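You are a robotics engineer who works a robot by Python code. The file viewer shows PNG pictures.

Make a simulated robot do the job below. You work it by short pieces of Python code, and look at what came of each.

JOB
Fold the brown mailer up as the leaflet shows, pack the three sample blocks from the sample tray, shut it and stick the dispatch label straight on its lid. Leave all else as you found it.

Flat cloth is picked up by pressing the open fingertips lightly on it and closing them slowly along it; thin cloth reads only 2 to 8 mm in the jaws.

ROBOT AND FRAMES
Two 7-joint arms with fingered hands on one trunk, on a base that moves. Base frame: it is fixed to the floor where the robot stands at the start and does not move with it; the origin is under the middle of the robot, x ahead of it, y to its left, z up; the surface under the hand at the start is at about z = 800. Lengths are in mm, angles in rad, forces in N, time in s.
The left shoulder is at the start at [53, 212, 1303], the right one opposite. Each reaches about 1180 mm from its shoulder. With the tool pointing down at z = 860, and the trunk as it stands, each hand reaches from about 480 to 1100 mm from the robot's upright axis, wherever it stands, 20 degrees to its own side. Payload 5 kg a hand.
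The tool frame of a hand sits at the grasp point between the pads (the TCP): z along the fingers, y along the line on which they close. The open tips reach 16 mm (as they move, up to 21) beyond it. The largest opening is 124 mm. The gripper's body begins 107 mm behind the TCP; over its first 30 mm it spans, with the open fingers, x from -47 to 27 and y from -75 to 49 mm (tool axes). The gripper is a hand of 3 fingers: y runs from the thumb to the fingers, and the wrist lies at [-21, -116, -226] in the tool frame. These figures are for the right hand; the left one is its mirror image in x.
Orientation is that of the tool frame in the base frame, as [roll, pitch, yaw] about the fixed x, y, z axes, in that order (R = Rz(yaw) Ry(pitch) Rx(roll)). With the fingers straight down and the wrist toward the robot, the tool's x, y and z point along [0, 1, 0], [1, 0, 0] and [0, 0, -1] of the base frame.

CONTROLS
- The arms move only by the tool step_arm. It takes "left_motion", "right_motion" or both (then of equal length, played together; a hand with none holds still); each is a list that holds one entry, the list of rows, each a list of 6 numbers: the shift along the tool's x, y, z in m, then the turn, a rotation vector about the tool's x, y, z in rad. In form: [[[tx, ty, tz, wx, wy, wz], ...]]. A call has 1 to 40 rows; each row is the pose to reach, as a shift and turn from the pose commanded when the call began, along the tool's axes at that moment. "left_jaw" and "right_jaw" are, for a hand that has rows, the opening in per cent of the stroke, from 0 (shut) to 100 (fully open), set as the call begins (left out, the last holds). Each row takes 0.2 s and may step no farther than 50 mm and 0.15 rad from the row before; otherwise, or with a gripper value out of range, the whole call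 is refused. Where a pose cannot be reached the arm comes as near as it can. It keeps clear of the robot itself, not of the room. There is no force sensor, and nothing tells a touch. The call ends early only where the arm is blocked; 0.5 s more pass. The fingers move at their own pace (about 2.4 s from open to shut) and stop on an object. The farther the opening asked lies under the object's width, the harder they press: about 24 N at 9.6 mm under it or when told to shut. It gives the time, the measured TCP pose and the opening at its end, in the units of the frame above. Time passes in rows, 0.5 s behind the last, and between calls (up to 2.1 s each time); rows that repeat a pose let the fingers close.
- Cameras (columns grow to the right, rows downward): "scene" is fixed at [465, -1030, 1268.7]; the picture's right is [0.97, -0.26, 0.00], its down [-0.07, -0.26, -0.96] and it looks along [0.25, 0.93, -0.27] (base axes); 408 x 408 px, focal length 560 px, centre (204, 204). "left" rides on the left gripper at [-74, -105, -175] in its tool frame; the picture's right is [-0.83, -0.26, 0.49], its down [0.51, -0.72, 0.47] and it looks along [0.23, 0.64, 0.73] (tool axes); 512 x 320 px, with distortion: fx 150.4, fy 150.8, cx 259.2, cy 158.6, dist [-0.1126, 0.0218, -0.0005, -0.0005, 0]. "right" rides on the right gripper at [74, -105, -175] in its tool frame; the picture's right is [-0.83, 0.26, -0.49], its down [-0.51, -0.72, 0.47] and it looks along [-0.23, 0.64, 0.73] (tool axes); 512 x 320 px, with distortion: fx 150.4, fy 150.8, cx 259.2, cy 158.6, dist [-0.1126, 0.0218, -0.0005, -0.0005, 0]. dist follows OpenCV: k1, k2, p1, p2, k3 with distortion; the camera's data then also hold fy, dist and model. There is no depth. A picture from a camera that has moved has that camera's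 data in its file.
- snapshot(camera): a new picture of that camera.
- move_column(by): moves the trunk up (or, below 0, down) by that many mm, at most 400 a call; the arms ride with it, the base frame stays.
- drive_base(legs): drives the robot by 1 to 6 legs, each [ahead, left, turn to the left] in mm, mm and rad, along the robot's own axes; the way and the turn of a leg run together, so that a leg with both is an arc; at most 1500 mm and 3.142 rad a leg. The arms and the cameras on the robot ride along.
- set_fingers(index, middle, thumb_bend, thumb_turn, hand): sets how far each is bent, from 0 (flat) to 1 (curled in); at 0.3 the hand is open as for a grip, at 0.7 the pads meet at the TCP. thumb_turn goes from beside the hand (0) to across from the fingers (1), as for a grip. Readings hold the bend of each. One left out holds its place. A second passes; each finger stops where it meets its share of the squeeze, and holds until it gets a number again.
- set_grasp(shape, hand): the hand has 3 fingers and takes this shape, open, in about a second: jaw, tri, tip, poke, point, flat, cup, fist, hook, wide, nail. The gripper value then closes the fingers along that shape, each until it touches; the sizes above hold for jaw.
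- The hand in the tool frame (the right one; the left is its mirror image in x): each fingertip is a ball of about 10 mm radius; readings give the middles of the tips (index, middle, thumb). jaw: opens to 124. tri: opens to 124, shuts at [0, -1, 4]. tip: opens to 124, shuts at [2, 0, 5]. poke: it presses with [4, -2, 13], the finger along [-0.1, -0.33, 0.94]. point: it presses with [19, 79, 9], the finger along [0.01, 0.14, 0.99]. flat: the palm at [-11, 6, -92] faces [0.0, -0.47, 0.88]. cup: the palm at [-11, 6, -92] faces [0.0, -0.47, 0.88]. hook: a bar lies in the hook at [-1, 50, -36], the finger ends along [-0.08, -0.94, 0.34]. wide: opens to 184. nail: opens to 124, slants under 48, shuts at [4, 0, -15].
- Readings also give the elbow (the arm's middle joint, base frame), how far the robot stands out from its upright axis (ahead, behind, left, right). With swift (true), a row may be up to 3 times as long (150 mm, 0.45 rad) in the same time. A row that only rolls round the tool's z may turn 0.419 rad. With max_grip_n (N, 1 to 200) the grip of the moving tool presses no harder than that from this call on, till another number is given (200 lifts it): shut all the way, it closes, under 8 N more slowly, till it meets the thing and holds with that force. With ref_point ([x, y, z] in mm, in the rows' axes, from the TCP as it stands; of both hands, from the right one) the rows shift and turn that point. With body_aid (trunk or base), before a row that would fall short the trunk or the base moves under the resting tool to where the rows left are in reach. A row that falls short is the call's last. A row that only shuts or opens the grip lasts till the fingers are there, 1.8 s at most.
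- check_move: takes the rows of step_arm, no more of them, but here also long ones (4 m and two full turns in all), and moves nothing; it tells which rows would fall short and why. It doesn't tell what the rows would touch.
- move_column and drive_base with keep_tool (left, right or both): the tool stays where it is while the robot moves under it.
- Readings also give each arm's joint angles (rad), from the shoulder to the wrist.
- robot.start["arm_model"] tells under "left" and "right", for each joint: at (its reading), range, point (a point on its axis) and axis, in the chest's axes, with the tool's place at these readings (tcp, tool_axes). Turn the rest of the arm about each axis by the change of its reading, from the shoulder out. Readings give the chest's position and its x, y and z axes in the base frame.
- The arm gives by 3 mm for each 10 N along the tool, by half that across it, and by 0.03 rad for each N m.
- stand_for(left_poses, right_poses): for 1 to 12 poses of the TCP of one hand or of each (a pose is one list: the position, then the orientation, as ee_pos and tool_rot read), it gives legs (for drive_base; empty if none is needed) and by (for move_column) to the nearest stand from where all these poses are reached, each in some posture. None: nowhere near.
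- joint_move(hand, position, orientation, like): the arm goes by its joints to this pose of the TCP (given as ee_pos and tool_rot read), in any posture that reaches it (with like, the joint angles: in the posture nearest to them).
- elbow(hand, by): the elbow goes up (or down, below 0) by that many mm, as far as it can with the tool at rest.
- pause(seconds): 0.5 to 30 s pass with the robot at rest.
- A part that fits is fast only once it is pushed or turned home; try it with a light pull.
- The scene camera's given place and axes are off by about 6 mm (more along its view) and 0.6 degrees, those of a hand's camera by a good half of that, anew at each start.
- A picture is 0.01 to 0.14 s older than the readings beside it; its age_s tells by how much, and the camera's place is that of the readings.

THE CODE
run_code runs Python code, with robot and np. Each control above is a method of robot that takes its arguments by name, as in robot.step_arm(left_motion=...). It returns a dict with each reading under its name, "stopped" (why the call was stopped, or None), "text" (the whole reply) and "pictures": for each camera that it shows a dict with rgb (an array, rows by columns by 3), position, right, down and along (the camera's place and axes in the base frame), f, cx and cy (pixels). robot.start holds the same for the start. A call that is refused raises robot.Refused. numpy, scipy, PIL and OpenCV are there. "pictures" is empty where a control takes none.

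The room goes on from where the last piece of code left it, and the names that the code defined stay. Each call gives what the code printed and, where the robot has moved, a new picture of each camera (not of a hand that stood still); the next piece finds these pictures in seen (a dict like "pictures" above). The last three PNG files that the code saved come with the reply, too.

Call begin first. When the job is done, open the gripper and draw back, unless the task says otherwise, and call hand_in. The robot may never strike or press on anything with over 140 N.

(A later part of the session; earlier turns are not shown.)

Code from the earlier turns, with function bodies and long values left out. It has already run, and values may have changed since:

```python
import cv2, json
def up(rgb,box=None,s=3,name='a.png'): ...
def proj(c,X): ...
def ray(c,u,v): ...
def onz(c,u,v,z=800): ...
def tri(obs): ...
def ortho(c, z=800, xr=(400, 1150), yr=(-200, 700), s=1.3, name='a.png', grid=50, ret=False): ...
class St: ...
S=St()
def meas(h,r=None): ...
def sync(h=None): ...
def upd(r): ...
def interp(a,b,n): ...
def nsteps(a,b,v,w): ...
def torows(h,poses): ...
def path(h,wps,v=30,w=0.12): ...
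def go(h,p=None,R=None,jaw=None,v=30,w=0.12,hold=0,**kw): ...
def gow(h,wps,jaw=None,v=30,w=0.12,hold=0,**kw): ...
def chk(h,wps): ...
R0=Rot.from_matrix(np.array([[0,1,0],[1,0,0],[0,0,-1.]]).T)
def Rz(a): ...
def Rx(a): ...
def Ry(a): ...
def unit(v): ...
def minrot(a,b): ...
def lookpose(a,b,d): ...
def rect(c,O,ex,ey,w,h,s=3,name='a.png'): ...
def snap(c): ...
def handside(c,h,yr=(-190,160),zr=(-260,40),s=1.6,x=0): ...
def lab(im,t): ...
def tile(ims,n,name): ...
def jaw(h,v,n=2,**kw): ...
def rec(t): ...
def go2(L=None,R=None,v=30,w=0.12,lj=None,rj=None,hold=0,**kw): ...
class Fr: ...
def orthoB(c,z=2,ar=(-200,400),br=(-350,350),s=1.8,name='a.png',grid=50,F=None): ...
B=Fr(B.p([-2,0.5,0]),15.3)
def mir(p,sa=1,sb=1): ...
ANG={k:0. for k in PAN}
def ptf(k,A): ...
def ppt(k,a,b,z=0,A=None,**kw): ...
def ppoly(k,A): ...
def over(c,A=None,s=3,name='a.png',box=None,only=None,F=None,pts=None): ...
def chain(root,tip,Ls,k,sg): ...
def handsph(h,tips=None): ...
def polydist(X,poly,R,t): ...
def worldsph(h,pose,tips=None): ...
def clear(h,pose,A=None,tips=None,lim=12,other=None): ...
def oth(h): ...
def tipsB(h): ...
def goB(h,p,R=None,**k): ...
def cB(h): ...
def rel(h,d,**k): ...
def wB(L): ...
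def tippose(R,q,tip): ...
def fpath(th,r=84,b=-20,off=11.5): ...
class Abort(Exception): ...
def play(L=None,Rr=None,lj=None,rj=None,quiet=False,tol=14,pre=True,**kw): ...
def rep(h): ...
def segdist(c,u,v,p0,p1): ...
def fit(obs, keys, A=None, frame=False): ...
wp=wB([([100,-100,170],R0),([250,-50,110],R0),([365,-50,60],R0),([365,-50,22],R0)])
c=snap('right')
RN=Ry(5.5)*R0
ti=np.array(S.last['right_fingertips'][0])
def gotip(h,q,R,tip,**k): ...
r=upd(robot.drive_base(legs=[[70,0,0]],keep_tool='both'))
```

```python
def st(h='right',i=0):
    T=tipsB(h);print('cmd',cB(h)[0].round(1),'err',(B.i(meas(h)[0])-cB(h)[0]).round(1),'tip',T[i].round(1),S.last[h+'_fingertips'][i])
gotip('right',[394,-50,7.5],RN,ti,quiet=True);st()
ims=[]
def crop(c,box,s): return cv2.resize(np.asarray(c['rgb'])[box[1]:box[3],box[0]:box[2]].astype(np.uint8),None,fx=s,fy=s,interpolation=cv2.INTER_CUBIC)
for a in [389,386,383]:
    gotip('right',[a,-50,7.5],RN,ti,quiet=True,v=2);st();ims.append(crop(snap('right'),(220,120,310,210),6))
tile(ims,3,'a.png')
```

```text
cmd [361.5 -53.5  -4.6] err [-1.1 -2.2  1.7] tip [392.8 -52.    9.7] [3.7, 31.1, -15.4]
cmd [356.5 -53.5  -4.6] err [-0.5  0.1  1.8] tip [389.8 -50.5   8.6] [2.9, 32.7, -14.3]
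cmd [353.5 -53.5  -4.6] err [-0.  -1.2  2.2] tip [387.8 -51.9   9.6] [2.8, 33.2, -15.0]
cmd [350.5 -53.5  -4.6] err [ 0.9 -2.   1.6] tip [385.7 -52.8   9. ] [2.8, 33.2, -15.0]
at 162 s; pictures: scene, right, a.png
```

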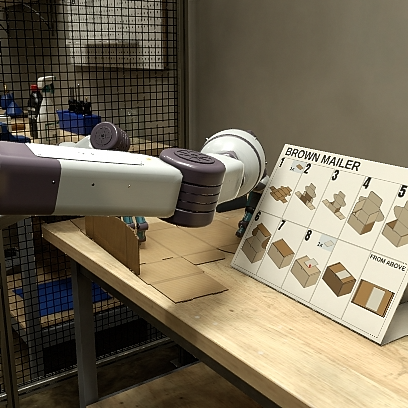

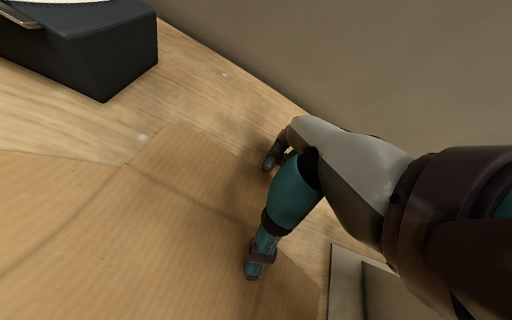

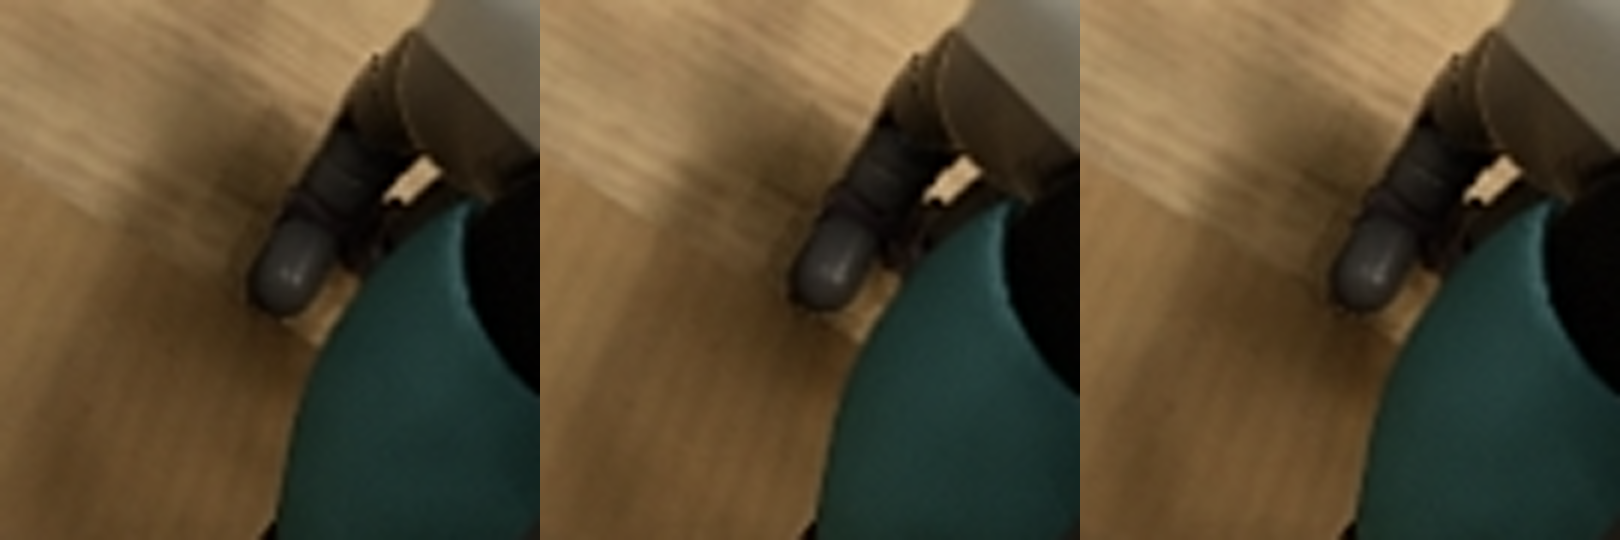

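```python
ims=[]
gotip('right',[380,-50,7.5],RN,ti,quiet=True,v=2);st();ims.append(crop(snap('right'),(160,100,310,250),3.6))
gotip('right',[379,-50,16],RN,ti,quiet=True,v=3);st();ims.append(crop(snap('right'),(160,100,310,250),3.6))
gotip('right',[376,-50,34],RN,ti,quiet=True,v=4);st();ims.append(crop(snap('right'),(160,100,310,250),3.6))
tile(ims,3,'a.png');print(rep('left'))
```

```text
cmd [347.5 -53.5  -4.6] err [ 0.9 -1.6  1.3] tip [381.5 -52.1   8.4] [3.1, 32.0, -14.5]
cmd [346.5 -53.5   3.9] err [-0.8 -2.4  1.5] tip [379.9 -53.5  16.5] [2.5, 33.1, -14.2]
cmd [343.5 -53.5  21.9] err [ 0.4 -0.4 -0.2] tip [376.7 -50.3  34. ] [3.7, 31.5, -15.3]
l: B=[-6.  49.9 19.8] err=[ 1.  -0.1  4.3] rerr=0.003 w=55.7 elbB=[-328.  344.   21.] q=[1.09, 0.71, -0.27, 1.98, 1.47, -1.72, -0.78]
at 165 s; pictures: scene, right, a.png
```

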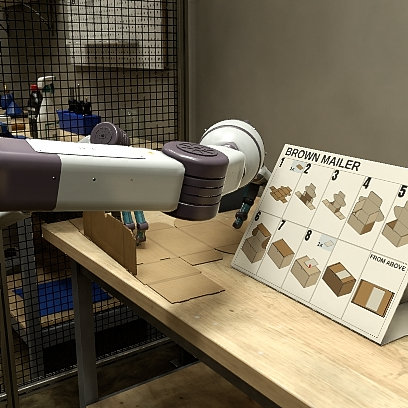

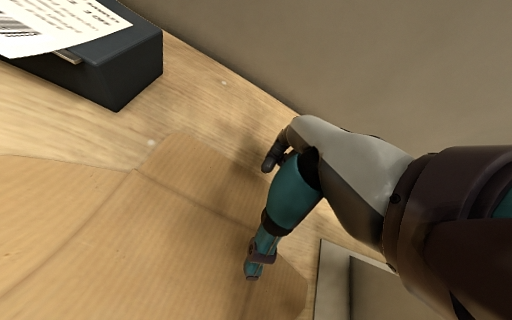

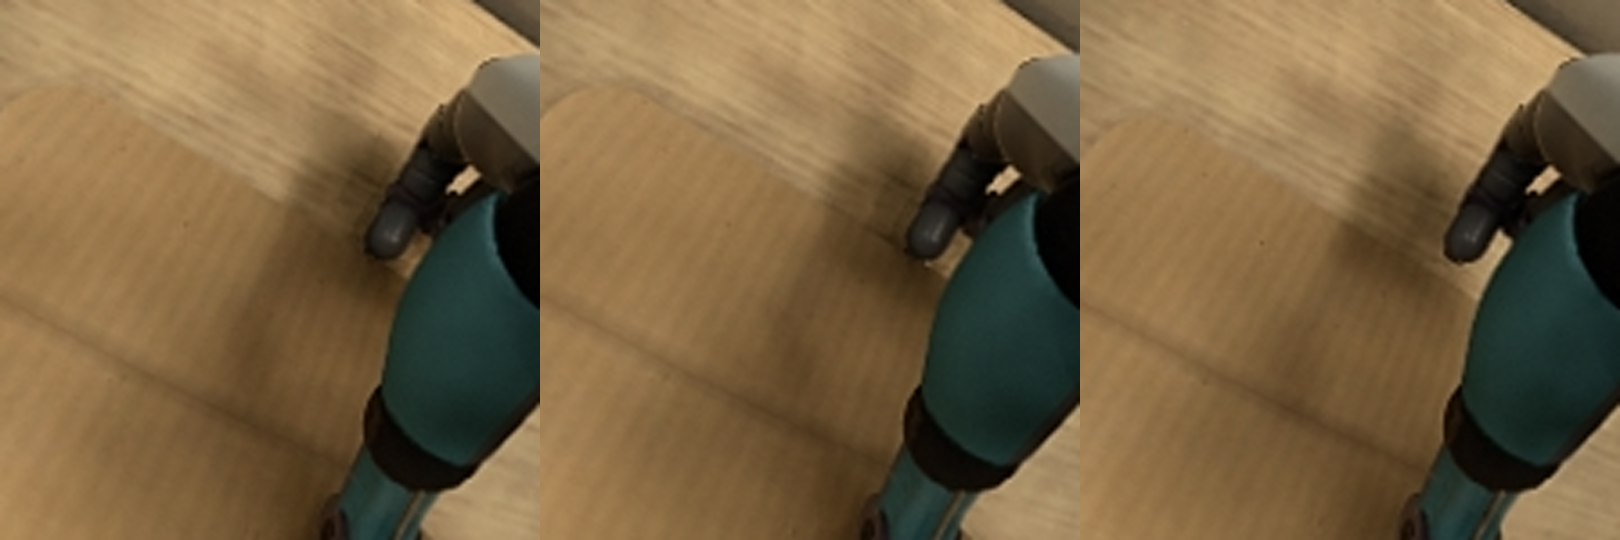

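```python
gow('right',wB([([350,-50,80],R0),([200,-110,110],R0)]))
upd(robot.set_grasp(shape='hook',hand='right'));upd(robot.pause(seconds=1.5))
print(S.last['right_fingertips'])
c=snap('right');orthoB(c,ar=(-50,400),br=(-200,300),s=2,name='a.png')
```

```text
r: B=[ 198.3 -110.2  111. ] err=[-1.7 -0.2  1. ] rerr=0.009 w=112.6 elbB=[ -86. -541.  285.] q=[2.05, 0.4, -1.42, 1.68, 0.86, -1.48, 1.25]
[[11.8, 41.9, -20.0], [-13.8, 45.5, -12.5], [61.9, 60.2, -52.0]]
at 171 s; pictures: scene, right, a.png
```

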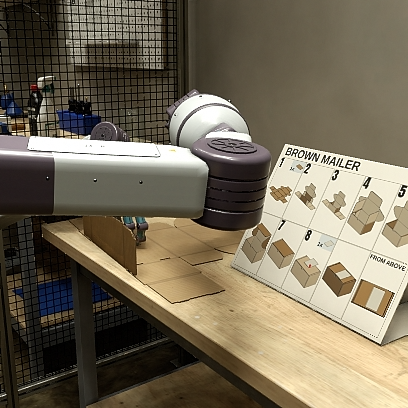

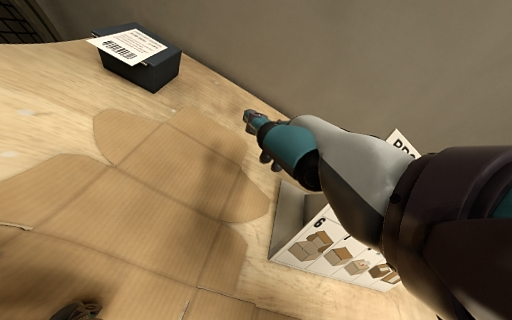

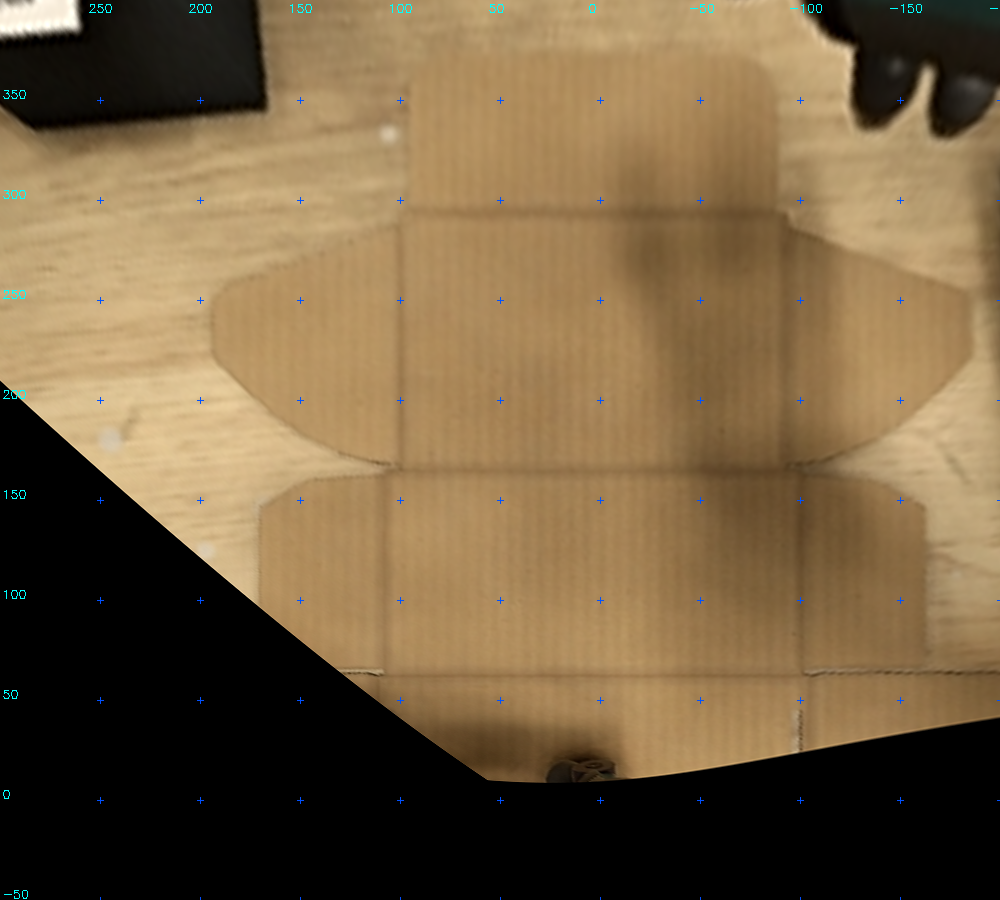

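```python
def shiftB(da,db,dy=0):
    global B
    B=Fr(B.p([da,db,0]),B.yaw+dy)
shiftB(-4,2)
goB('right',[100,-150,200],R0)
rel('left',[10,0,60],v=15);goB('left',[0,60,150])
r=upd(robot.move_column(by=130,keep_tool='both'));print(r['stopped'],B.i(r['chest position']))
RP=Rx(-35)*R0
pp=np.array([-66,38,78.]);up_=RP.apply([0,0,-1])
gow('left',wB([(pp+up_*70,RP)]),jaw=45)
for d in (70,35,0): print(clear('left',B.pose(pp+up_*d,RP),lim=25))
goB('left',pp,RP,v=12)
over(snap('left'),s=2,name='a.png',box=(150,0,512,320),only=['f','fl','fr','base'])
```

```text
r: B=[  99.9 -152.5  199.9] err=[-0.1 -2.5 -0.1] rerr=0.007 w=40.0 elbB=[-101. -598.  324.] q=[2.14, 0.52, -1.33, 1.98, 0.99, -1.67, 1.35]
l: B=[ 8.4 46.6 78.4] err=[ 1.4 -1.4  2.9] rerr=0.004 w=56.1 elbB=[-291.  357.   62.] q=[1.22, 0.76, -0.32, 1.97, 1.56, -1.73, -0.7]
l: B=[ -0.4  59.9 153.4] err=[-0.4 -0.1  3.4] rerr=0.004 w=56.1 elbB=[-275.  391.  124.] q=[1.38, 0.86, -0.39, 1.98, 1.72, -1.71, -0.63]
None [-571.15988896 -173.0514404   463.1       ]
l: B=[-66.1  76.7 137.8] err=[-0.1 -1.4  2.5] rerr=0.008 w=56.1 elbB=[-549.  444.  199.] q=[0.31, 1.01, 0.06, 2.31, 1.11, -1.0, 0.83]
{}
{'f': (25, 'middle')}
{}
l: B=[-65.   36.   81.8] err=[ 1.  -2.   3.8] rerr=0.006 w=56.1 elbB=[-546.  413.  153.] q=[0.34, 0.91, -0.09, 2.29, 0.94, -0.98, 0.84]
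at 182 s; pictures: scene, right, left, a.png
```

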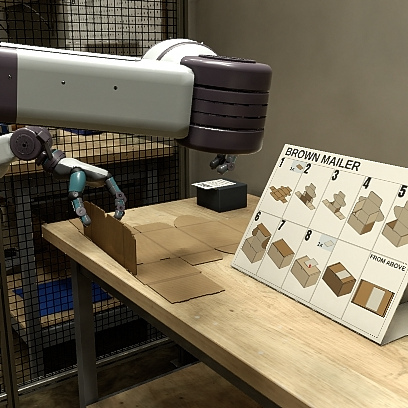

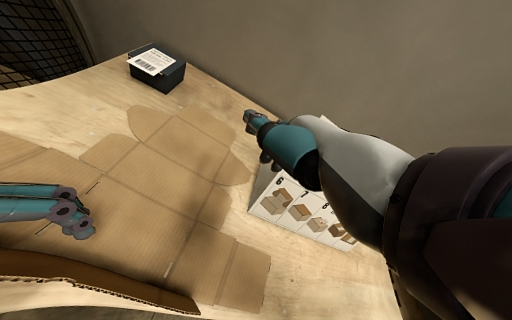

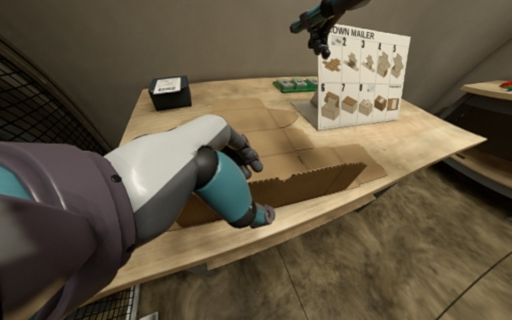

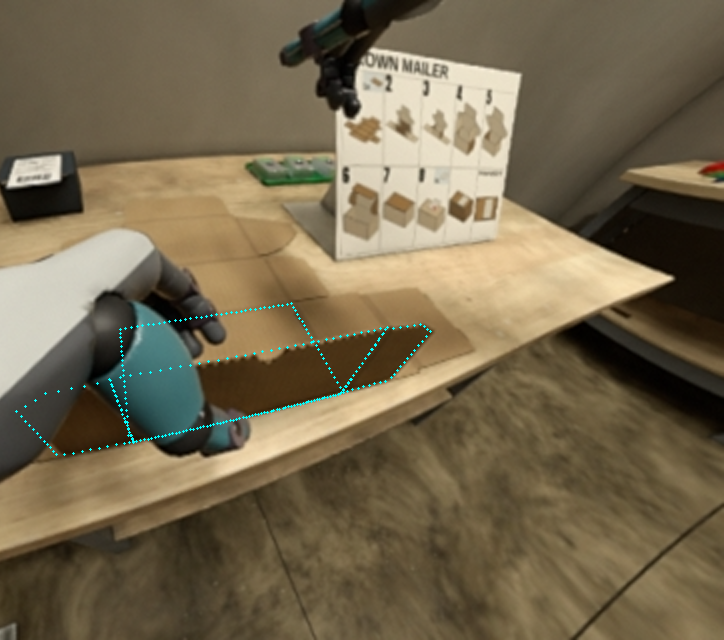

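```python
sync()
def fence():
    e=np.array(S.last['left_elbow']);return round(659.7-(-e[0]*.342+e[1]*.9397))
goB('left',[-66,38,78],RP,quiet=True)
jaw('left',0,8,max_grip_n=15);print(S.last['left_fingertips'],S.last['left_grip_width'])
rel('left',[-35,0,0.5],v=6);shiftB(-35,0)
def about(pose,pt,Rr): return (np.array(pt,float)+Rr.apply(pose[0]-np.array(pt,float)),Rr*pose[1])
P0L=cB('left')
gow('left',wB([about(P0L,[-66,0,0],Ry(-t)) for t in (5,10,15,20)]),v=10);print('fence',fence())
up(snap('scene')['rgb'],(40,170,260,320),5,'a.png')
```

```text
[[-7.5, 6.6, 5.0], [15.8, 7.6, 3.8], [0.1, -10.7, 3.2]] 0.0
l: B=[-101.7   39.5   77.1] err=[-0.7  1.5 -1.4] rerr=0.004 w=0.0 elbB=[-582.  423.  167.] q=[0.22, 0.93, -0.02, 2.36, 0.93, -0.96, 0.85]
l: B=[-93.6  40.   74.3] err=[-0.8  2.   0.5] rerr=0.005 w=0.0 elbB=[-655.  390.  157.] q=[-0.09, 0.81, 0.11, 2.42, 0.73, -0.58, 0.65]
fence 182
at 189 s; pictures: scene, left, a.png
```

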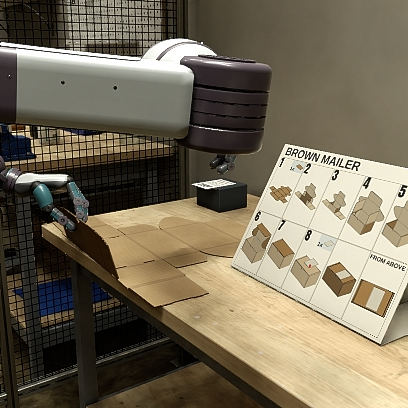

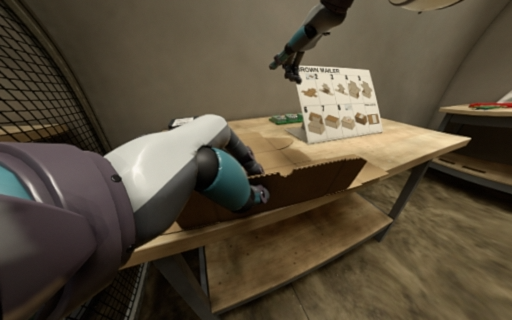

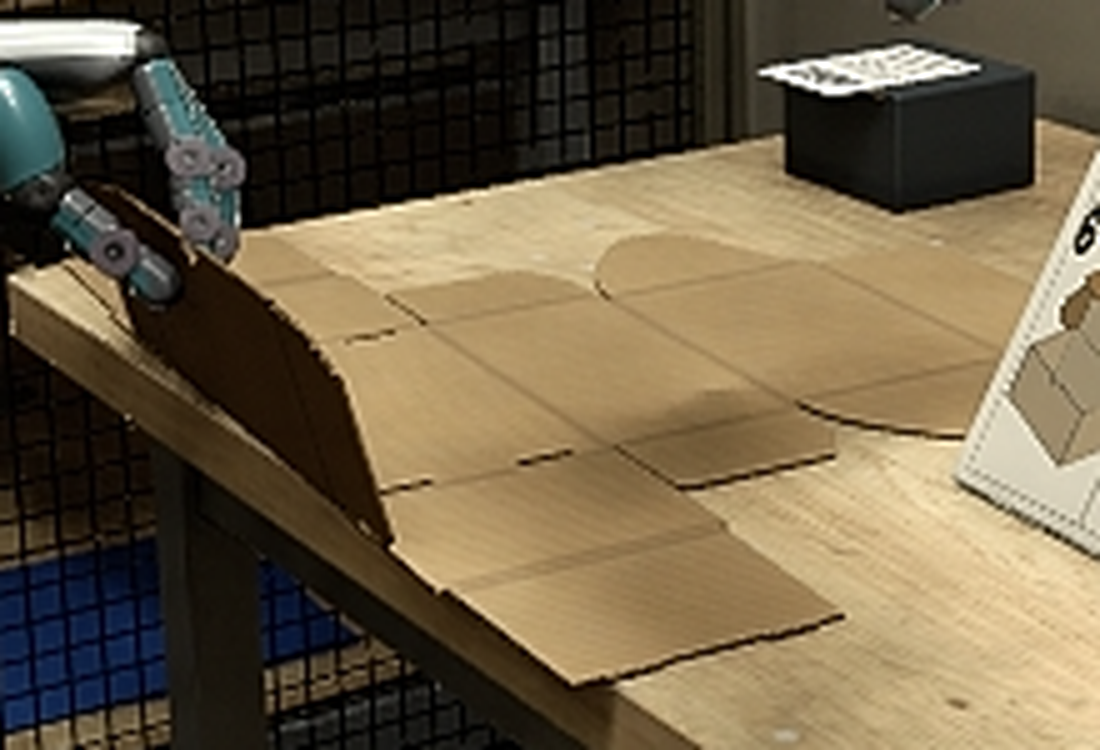

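```python
def shoulder(h):
    c=np.array(S.last['chest position']);ax=np.array(S.last['chest axes']);return c+ax.T@np.array([20,211.7*(1 if h=='left' else -1),0])
def wrist(h,pose): return pose[0]+pose[1].apply([-21*(1 if h=='right' else -1),-116,-226])
def sw(h,poseB): return round(np.linalg.norm(wrist(h,B.pose(*poseB))-shoulder(h)))
print(B.i(shoulder('left')),B.i(shoulder('right')))
for t in (20,30,40,45): print(t,sw('left',about(P0L,[-66,0,0],Ry(-t))),B.i(wrist('left',B.pose(*about(P0L,[-66,0,0],Ry(-t))))).round())
for pit in (0,10,20):
    R=Ry(pit)*R0;q=tippose(R,[400,-50,35],[0,44,-16]);print(pit,sw('right',q),B.i(wrist('right',B.pose(*q))).round())
```

```text
[-519.22521798   37.55942924  454.38917   ] [-522.19714862 -385.83635807  454.34683   ]
20 393 [-261.  185.  197.]
30 400 [-292.  185.  160.]
40 419 [-317.  185.  118.]
45 433 [-326.  185.   96.]
0 851 [240. -71. 245.]
10 880 [279. -71. 270.]
20 916 [321. -71. 287.]
at 189 s; pictures: none, as the robot has not moved
```

```python
gow('left',wB([about(P0L,[-66,0,0],Ry(-t)) for t in (25,30,35,42)]),v=10);print('fence',fence())
goB('right',[200,-110,200],R0)
up(snap('scene')['rgb'],(40,150,260,320),5,'a.png')
up(snap('right')['rgb'],(0,40,330,320),3,'b.png')
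```

```text
l: B=[-120.3   39.4   61.5] err=[-1.7  1.4  3.2] rerr=0.005 w=0.0 elbB=[-721.  370.  172.] q=[-0.28, 0.75, 0.06, 2.35, 0.6, -0.01, 0.42]
fence 197
r: B=[ 199.2 -108.6  201.3] err=[-0.8  1.4  1.3] rerr=0.002 w=40.0 elbB=[ -72. -545.  404.] q=[1.9, 0.41, -1.48, 1.71, 0.84, -1.45, 1.31]
at 191 s; pictures: scene, right, left, a.png, b.png
```

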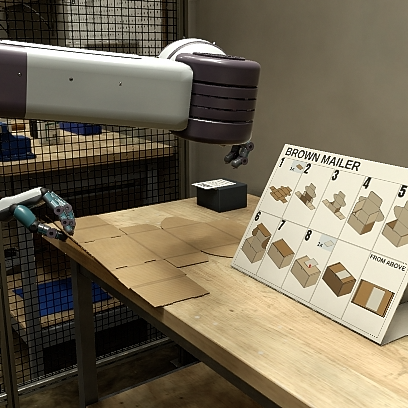

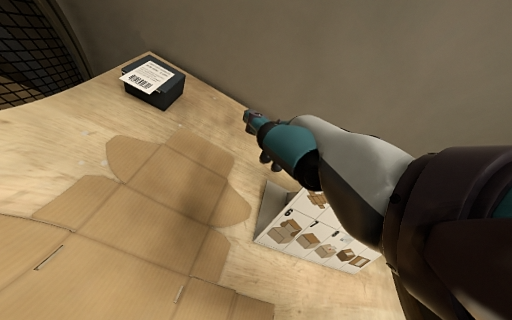

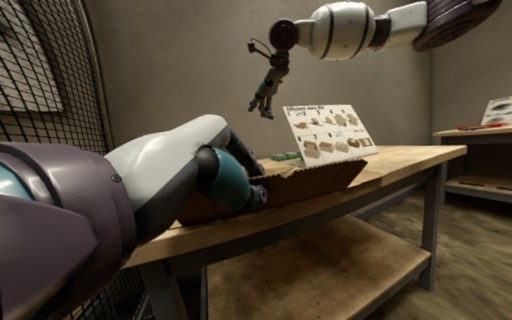

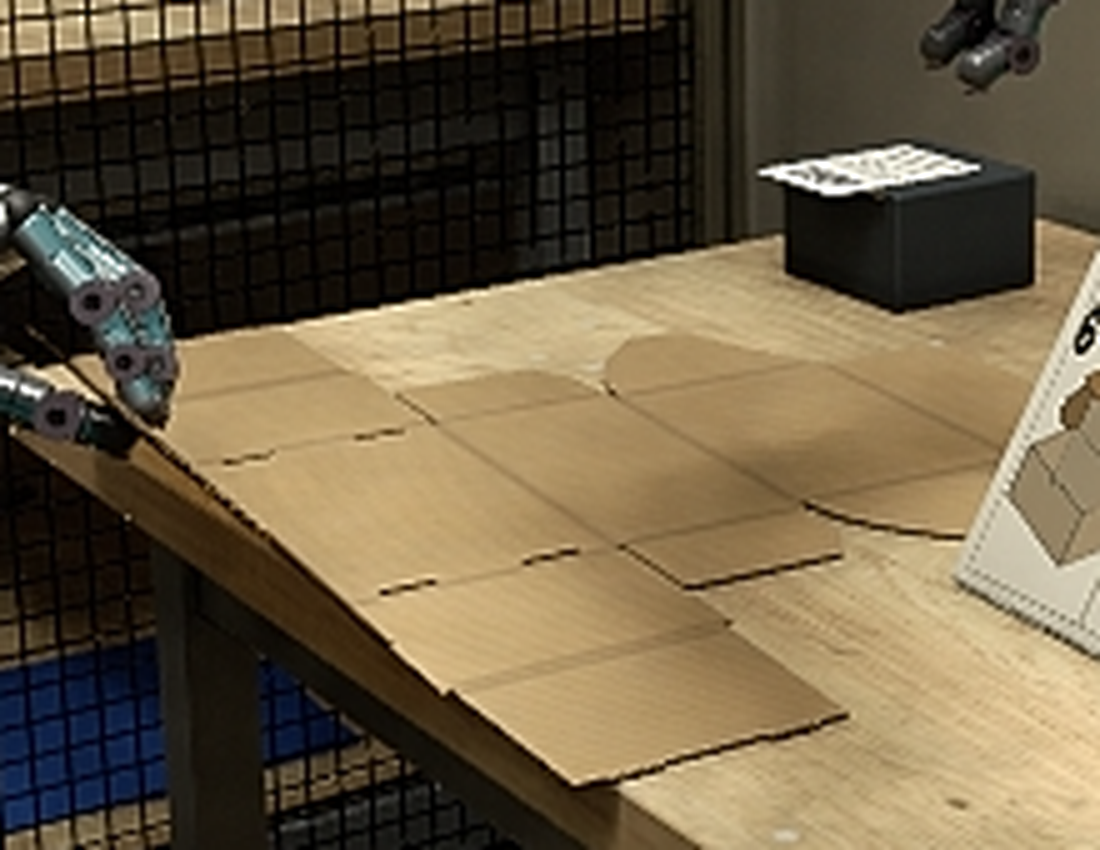

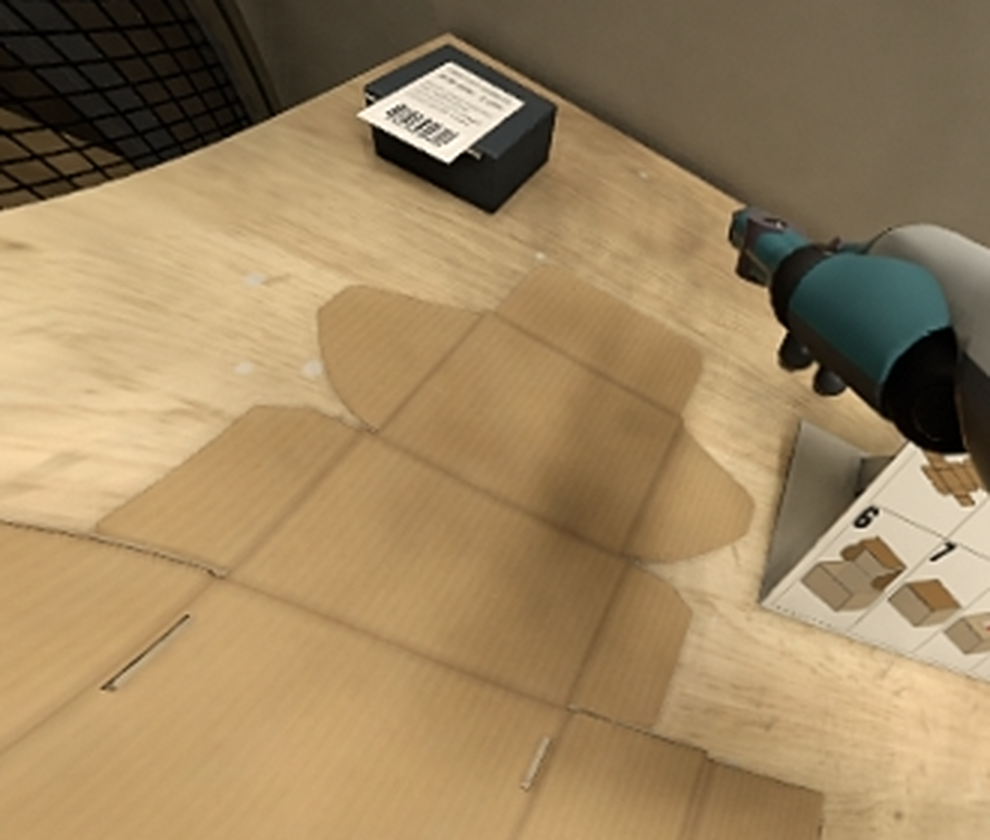

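```python
gow('left',wB([about(P0L,[-66,0,0],Ry(-t)) for t in (35,25,15,5,0)]),v=10)
def liftpose(h,t,da=0):
    p,R=about(P0L,[-66,0,0],Ry(t));return p+[da,0,h],R
gow('left',wB([liftpose(30,6,2),liftpose(60,12,6),liftpose(90,16,12)]),v=10);print('fence',fence())
up(snap('scene')['rgb'],(40,150,260,320),5,'a.png')
```

```text
l: B=[-66.4  39.4  77.5] err=[-0.4  1.4 -1. ] rerr=0.006 w=0.0 elbB=[-550.  419.  165.] q=[0.21, 0.92, -0.02, 2.35, 0.93, -0.96, 0.84]
l: B=[-32.4  38.6 164.4] err=[ 0.   0.6 -1.1] rerr=0.004 w=0.0 elbB=[-427.  432.  199.] q=[0.65, 0.98, -0.16, 2.26, 1.23, -1.34, 1.02]
fence 159
at 196 s; pictures: scene, left, a.png
```

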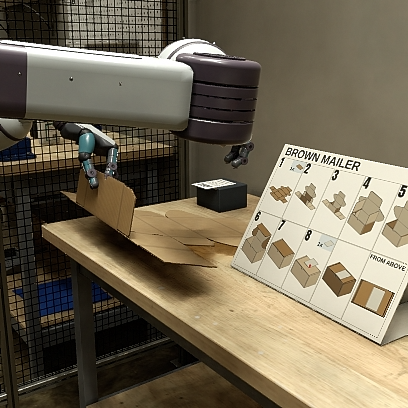

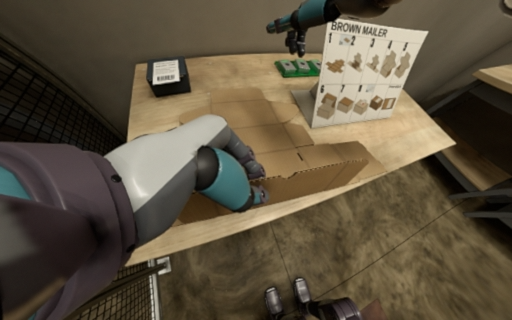

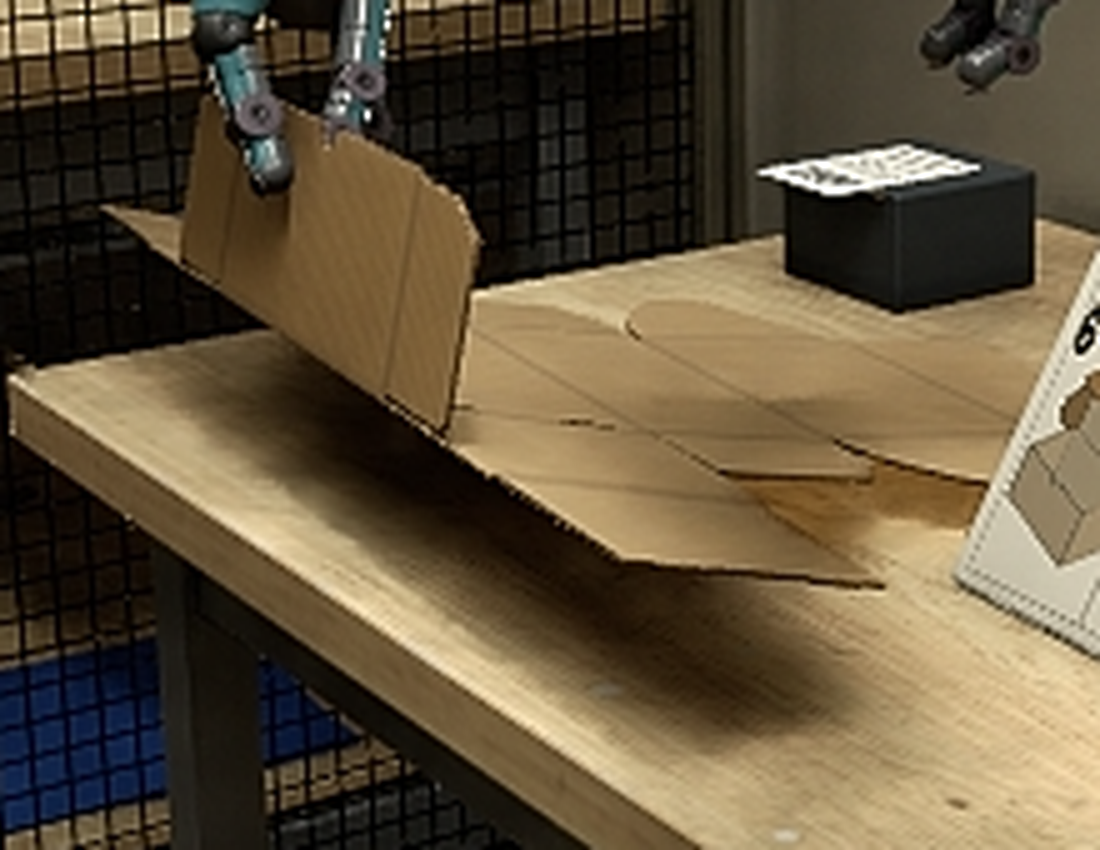

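```python
gow('left',wB([liftpose(60,12,6),liftpose(30,6,2),liftpose(1,0,0)]),v=10)
r=upd(robot.drive_base(legs=[[-60,-20,0]],keep_tool='left'));print(r['stopped'],r['robot x, y, heading']);print(rep('left'));sync()
goB('left',P0L[0]+[0,0,1],P0L[1],quiet=True)
goB('left',P0L[0]+[-76,0,1],P0L[1],v=8);shiftB(-76,0)
print('table edge a at b=0',[round(B.i([588*.9397-v*.342,588*.342+v*.9397,800])[0],1) for v in (0,)],B.i([588*.9397,588*.342,800]))
gow('left',wB([about(P0L,[4,0,0],Ry(-t)) for t in (3,6,9,11)]),v=5);print('fence',fence())
up(snap('scene')['rgb'],(10,150,260,320),4.5,'a.png')
```

```text
l: B=[-67.9  39.4  80.4] err=[-1.9  1.4  0.9] rerr=0.005 w=0.0 elbB=[-550.  422.  172.] q=[0.21, 0.93, -0.02, 2.35, 0.94, -0.95, 0.84]
None [36.1, -97.0, 0.263]
l: B=[-66.3  38.6  78.5] err=[-0.3  0.6 -1. ] rerr=0.006 w=0.0 elbB=[-562.  400.  168.] q=[0.38, 0.93, -0.1, 2.21, 1.02, -0.96, 0.78]
l: B=[-143.2   38.1   80.7] err=[-1.2  0.1  1.2] rerr=0.005 w=0.0 elbB=[-631.  415.  186.] q=[0.11, 0.96, 0.07, 2.37, 0.98, -0.91, 0.81]
table edge a at b=0 [np.float64(5.3)] [  5.34266816 -41.32012191   0.        ]
l: B=[-80.8  39.   64. ] err=[-1.1  1.   0.3] rerr=0.002 w=0.0 elbB=[-619.  392.  176.] q=[-0.07, 0.87, 0.13, 2.39, 0.87, -0.69, 0.67]
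fence 177
at 206 s; pictures: scene, right, left, a.png
```

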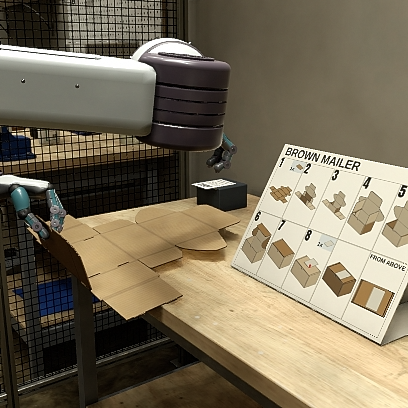

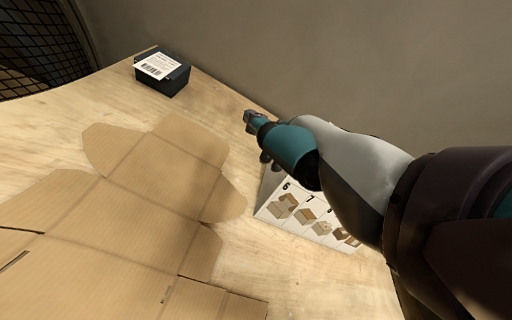

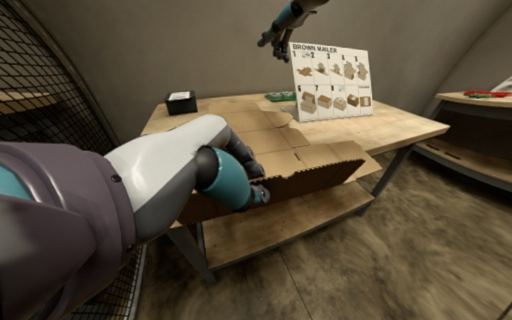

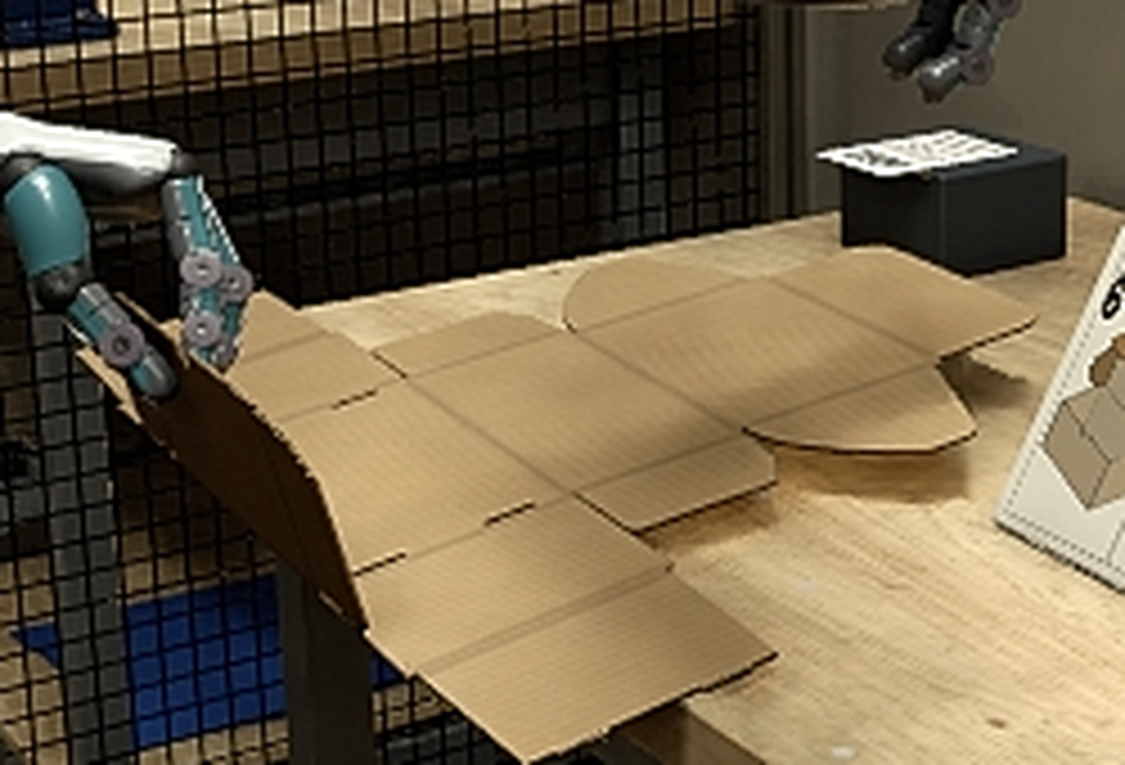

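```python
_snap=snap
def snap(c):
    q=dict(_snap(c))
    if c=='scene': q['cx']=q['cx']+0.5;q['cy']=q['cy']+1.8
    S.pics[c]=q;return q
def onB(c,u,v,ax,val):
    d=B.R.inv().apply(ray(c,u,v));p=B.i(c['position']);return (p+d*(val-p[ax])/d[ax]).round(1)
cs=snap('scene');cr=snap('right')
print(onB(cs,10+1035/4.5,150+318/4.5,1,-80),onB(cs,10+938/4.5,150+357/4.5,1,-95),onB(cs,10+745/4.5,150+428/4.5,1,-97),onB(cs,10+577/4.5,150+493/4.5,1,-104))
orthoB(cr,z=55,ar=(250,450),br=(-150,150),s=2,name='a.png')
```

```text
[361.4 -80.   55.1] [287.9 -95.   48.2] [168.2 -97.   29.3] [  69.2 -104.    14.6]
at 206 s; pictures: a.png
```

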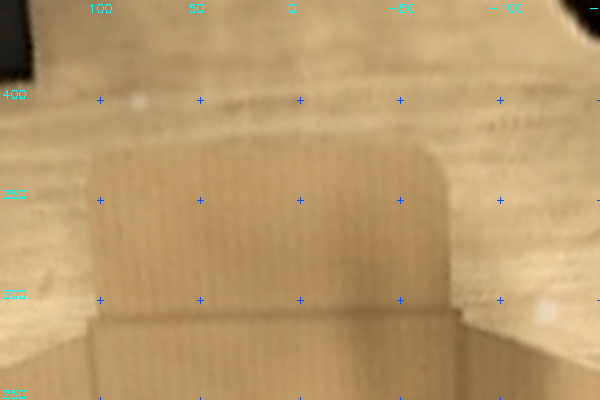

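```python
RH=Rx(15)*Ry(10)*R0
print(S.last['right_fingertips']);ti=np.array(S.last['right_fingertips'][0])
At={**ANG,'k':10.7}
wp=[tippose(RH,q,ti) for q in ([330,0,160],[405,0,110],[405,0,38],[380,0,38],[355,0,38])]
for w_ in wp: print(w_[0].round(),sw('right',w_),clear('right',B.pose(*w_),At,lim=25))
gow('right',wB(wp[:3]),v=20)
up(snap('scene')['rgb'],(130,150,290,280),5,'b.png')
gow('right',wB(wp[3:]),v=6);print(tipsB('right').round())
up(snap('scene')['rgb'],(130,150,290,280),5,'a.png')
```

```text
[[11.8, 41.9, -20.0], [-13.8, 45.5, -12.5], [61.9, 60.2, -52.0]]
[285.  -8. 145.] 787 {}
[360.  -8.  95.] 863 {}
[360.  -8.  23.] 877 {'table': (14, 'middle')}
[335.  -8.  23.] 854 {'t': (11, 'index'), 'table': (14, 'middle')}
[310.  -8.  23.] 832 {'t': (6, 'index'), 'table': (14, 'middle')}
r: B=[359.7  -6.4  24.8] err=[-0.6  1.8  1.9] rerr=0.003 w=40.0 elbB=[ -50. -376.  314.] q=[1.7, 0.01, -1.41, 0.81, 1.03, -0.96, 0.92]
r: B=[307.9  -8.4  24.1] err=[-2.4 -0.2  1.2] rerr=0.005 w=40.0 elbB=[ -54. -425.  297.] q=[1.67, 0.11, -1.42, 1.07, 0.94, -1.03, 1.09]
[[353.  -0.  39.]
 [355. -23.  25.]
 [376.  41.  80.]]
at 212 s; pictures: scene, right, b.png, a.png
```

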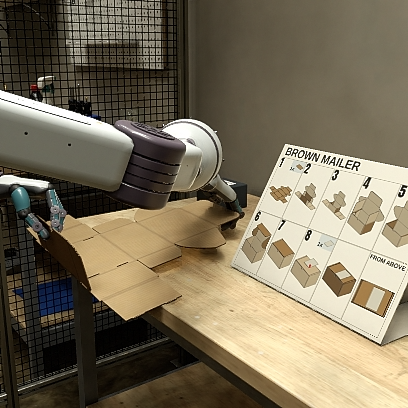

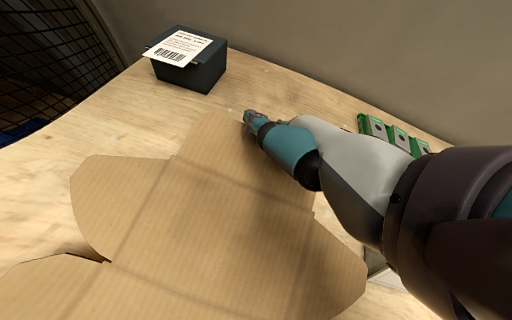

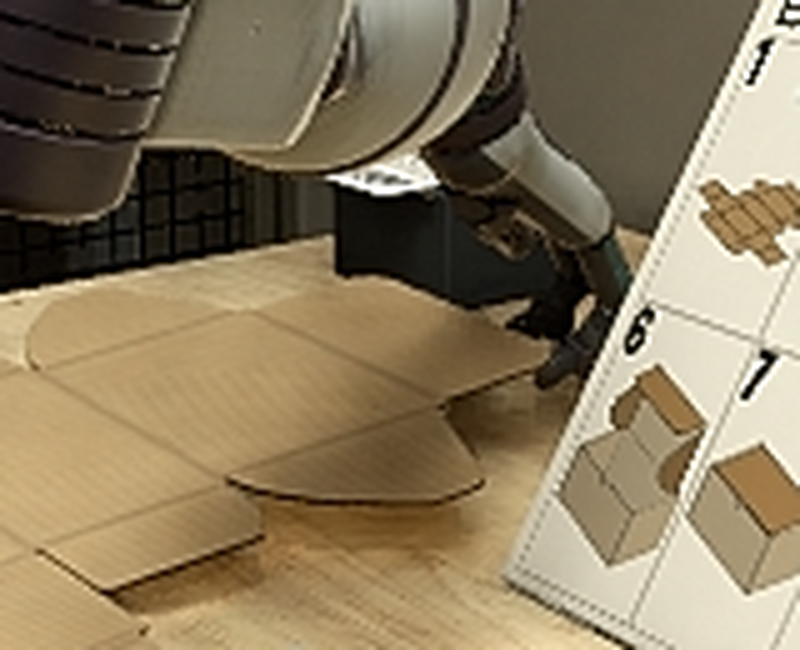

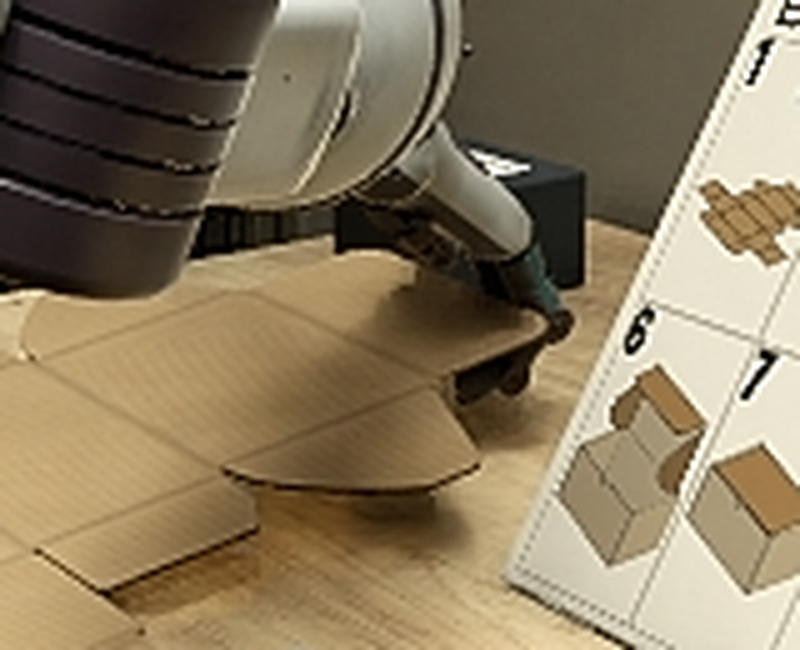

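```python
pL,RLc=about(P0L,[-66,0,0],Ry(-6));pR,RR=cB('right')
go2(wB([(pL,RLc)]),wB([(pR+[3,0,0],RR)]),v=4)
L=interp(S.cmd['left'],B.pose(pL+[55,0,-1.5],RLc),9);Q=interp(S.cmd['right'],B.pose(pR+[58,0,0],RR),9)
play(L,Q);shiftB(55,0)
jaw('left',40,6)
p,R=cB('left');goB('left',p+R.apply([0,0,-70]),R,v=15)
over(snap('scene'),{**ANG,'k':10},s=4,box=(10,140,270,330),name='a.png')
```

```text
l: B=[-74.4  37.2  77.3] err=[-0.2 -0.8 -0.8] rerr=0.003 w=0.0 elbB=[-591.  402.  182.] q=[0.01, 0.92, 0.12, 2.4, 0.92, -0.8, 0.75]
r: B=[312.9  -8.2  22.8] err=[-0.3 -0.  -0.1] rerr=0.003 w=40.0 elbB=[ -51. -422.  298.] q=[1.67, 0.1, -1.42, 1.05, 0.95, -1.02, 1.08]
l: B=[-19.5  38.6  76. ] err=[-0.3  0.6 -0.6] rerr=0.003 w=0.0 elbB=[-536.  398.  169.] q=[0.2, 0.92, -0.0, 2.29, 0.94, -0.83, 0.74]
r: B=[367.3  -7.3  24.5] err=[-1.   0.9  1.6] rerr=0.003 w=40.0 elbB=[ -50. -366.  316.] q=[1.7, -0.01, -1.39, 0.76, 1.04, -0.96, 0.88]
l: B=[-81.2  79.1 134.3] err=[-1.   0.9  0.7] rerr=0.003 w=48.9 elbB=[-599.  432.  220.] q=[0.12, 1.03, 0.18, 2.32, 1.11, -0.84, 0.73]
at 220 s; pictures: scene, right, left, a.png
```

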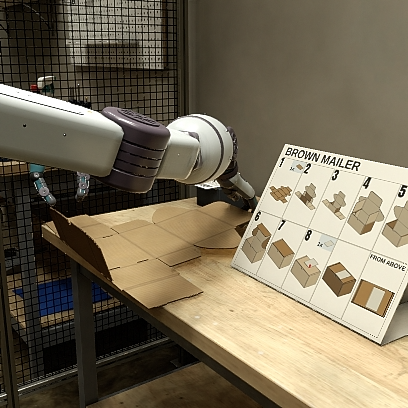

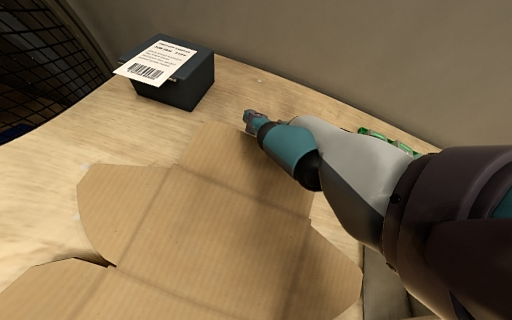

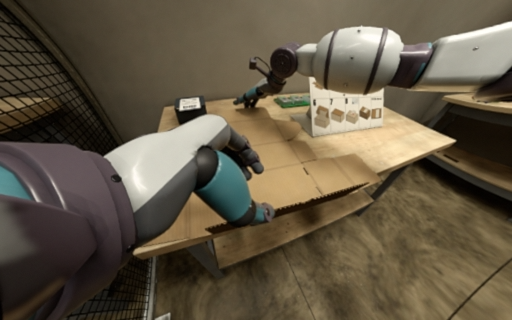

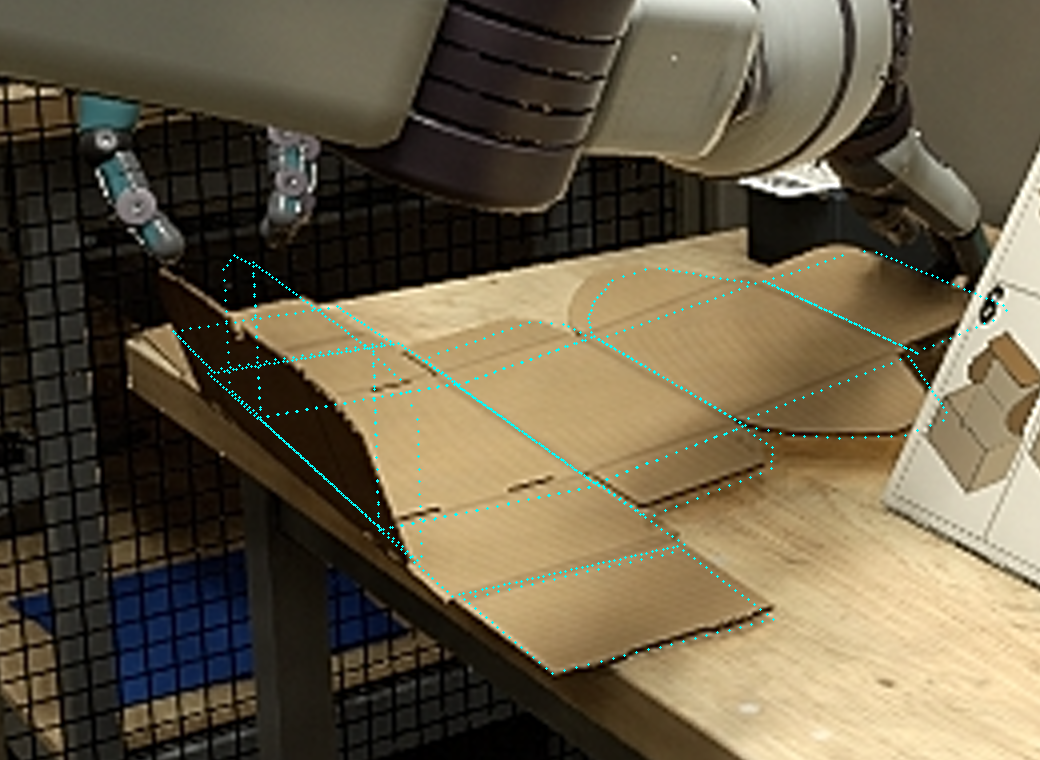

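```python
ANG['f']=66;ANG['k']=10
RW=Rz(8)*R0
gow('left',wB([([-60,180,170],Rx(-15)*R0),([-5,250,90],RW)]),jaw=70);print('fence',fence(),S.last['left_fingertips'])
c=snap('left');orthoB(c,z=5,ar=(-120,220),br=(-130,350),s=2.2,name='a.png')
```

```text
TEXT: ['stopped in row 5 (left hand): the arm was blocked; the commanded pose is now the measured one']
Traceback (most recent call last):
  File "code41", line 4, in <module>
    gow('left',wB([([-60,180,170],Rx(-15)*R0),([-5,250,90],RW)]),jaw=70);print('fence',fence(),S.last['left_fingertips'])
    ~~~^^^^^^^^^^^^^^^^^^^^^^^^^^^^^^^^^^^^^^^^^^^^^^^^^^^^^^^^^^^^^^^^^
  File "code4", line 68, in gow
    return play(L=Q,lj=jaw,**kw) if h=='left' else play(Rr=Q,rj=jaw,**kw)
           ~~~~^^^^^^^^^^^^^^^^^
  File "code17", line 33, in play
    raise Abort(f"{r['stopped']} {m}")
Abort: stopped in row 5 (left hand): the arm was blocked; the commanded pose is now the measured one l: B=[-65.9 154.5 160.2] err=[-60.9 -95.5  70.2] rerr=0.380 w=86.4 elbB=[-569.  459.  271.] q=[0.19, 1.15, 0.24, 2.28, 1.12, -1.07, 0.7]
at 222 s; pictures: scene, left
```

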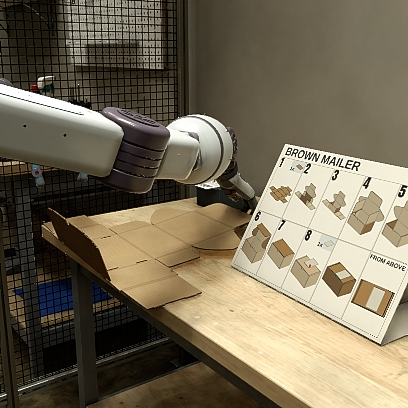

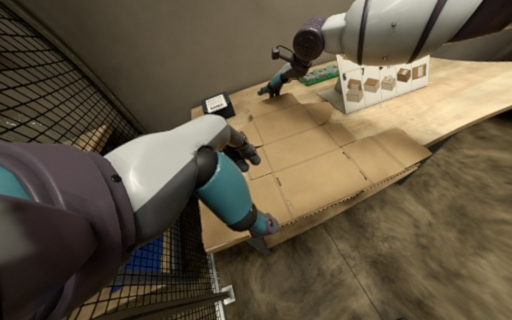

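```python
print(S.last['left_elbow'],fence(),S.last['stands out'],S.last['robot x, y, heading'],B.i(shoulder('left')))
x,y,hd=S.last['robot x, y, heading'];e=np.array(S.last['left_elbow'][:2])-[x,y];print('elbow in robot frame',e@[np.cos(hd),np.sin(hd)],e@[-np.sin(hd),np.cos(hd)])
c=snap('left');up(c['rgb'],(0,0,300,320),3,'a.png')
for u,v in[(226,293),(215,262),(224,315)]:
    q=onz(c,u,v,0);print(q.round(),round(-q[0]*.342+q[1]*.9397))
```

```text
[-80.5, 546.5, 1071.1] 119 [1042.0, 260.0, 747.0, 279.0] [36.0, -97.1, 0.263] [-557.65827515   18.99835906  459.26268   ]
elbow in robot frame 54.828125307586944 651.7569229975663
[289. 774.   0.] 629
[466. 877.   0.] 665
[180. 774.   0.] 666
at 222 s; pictures: a.png
```

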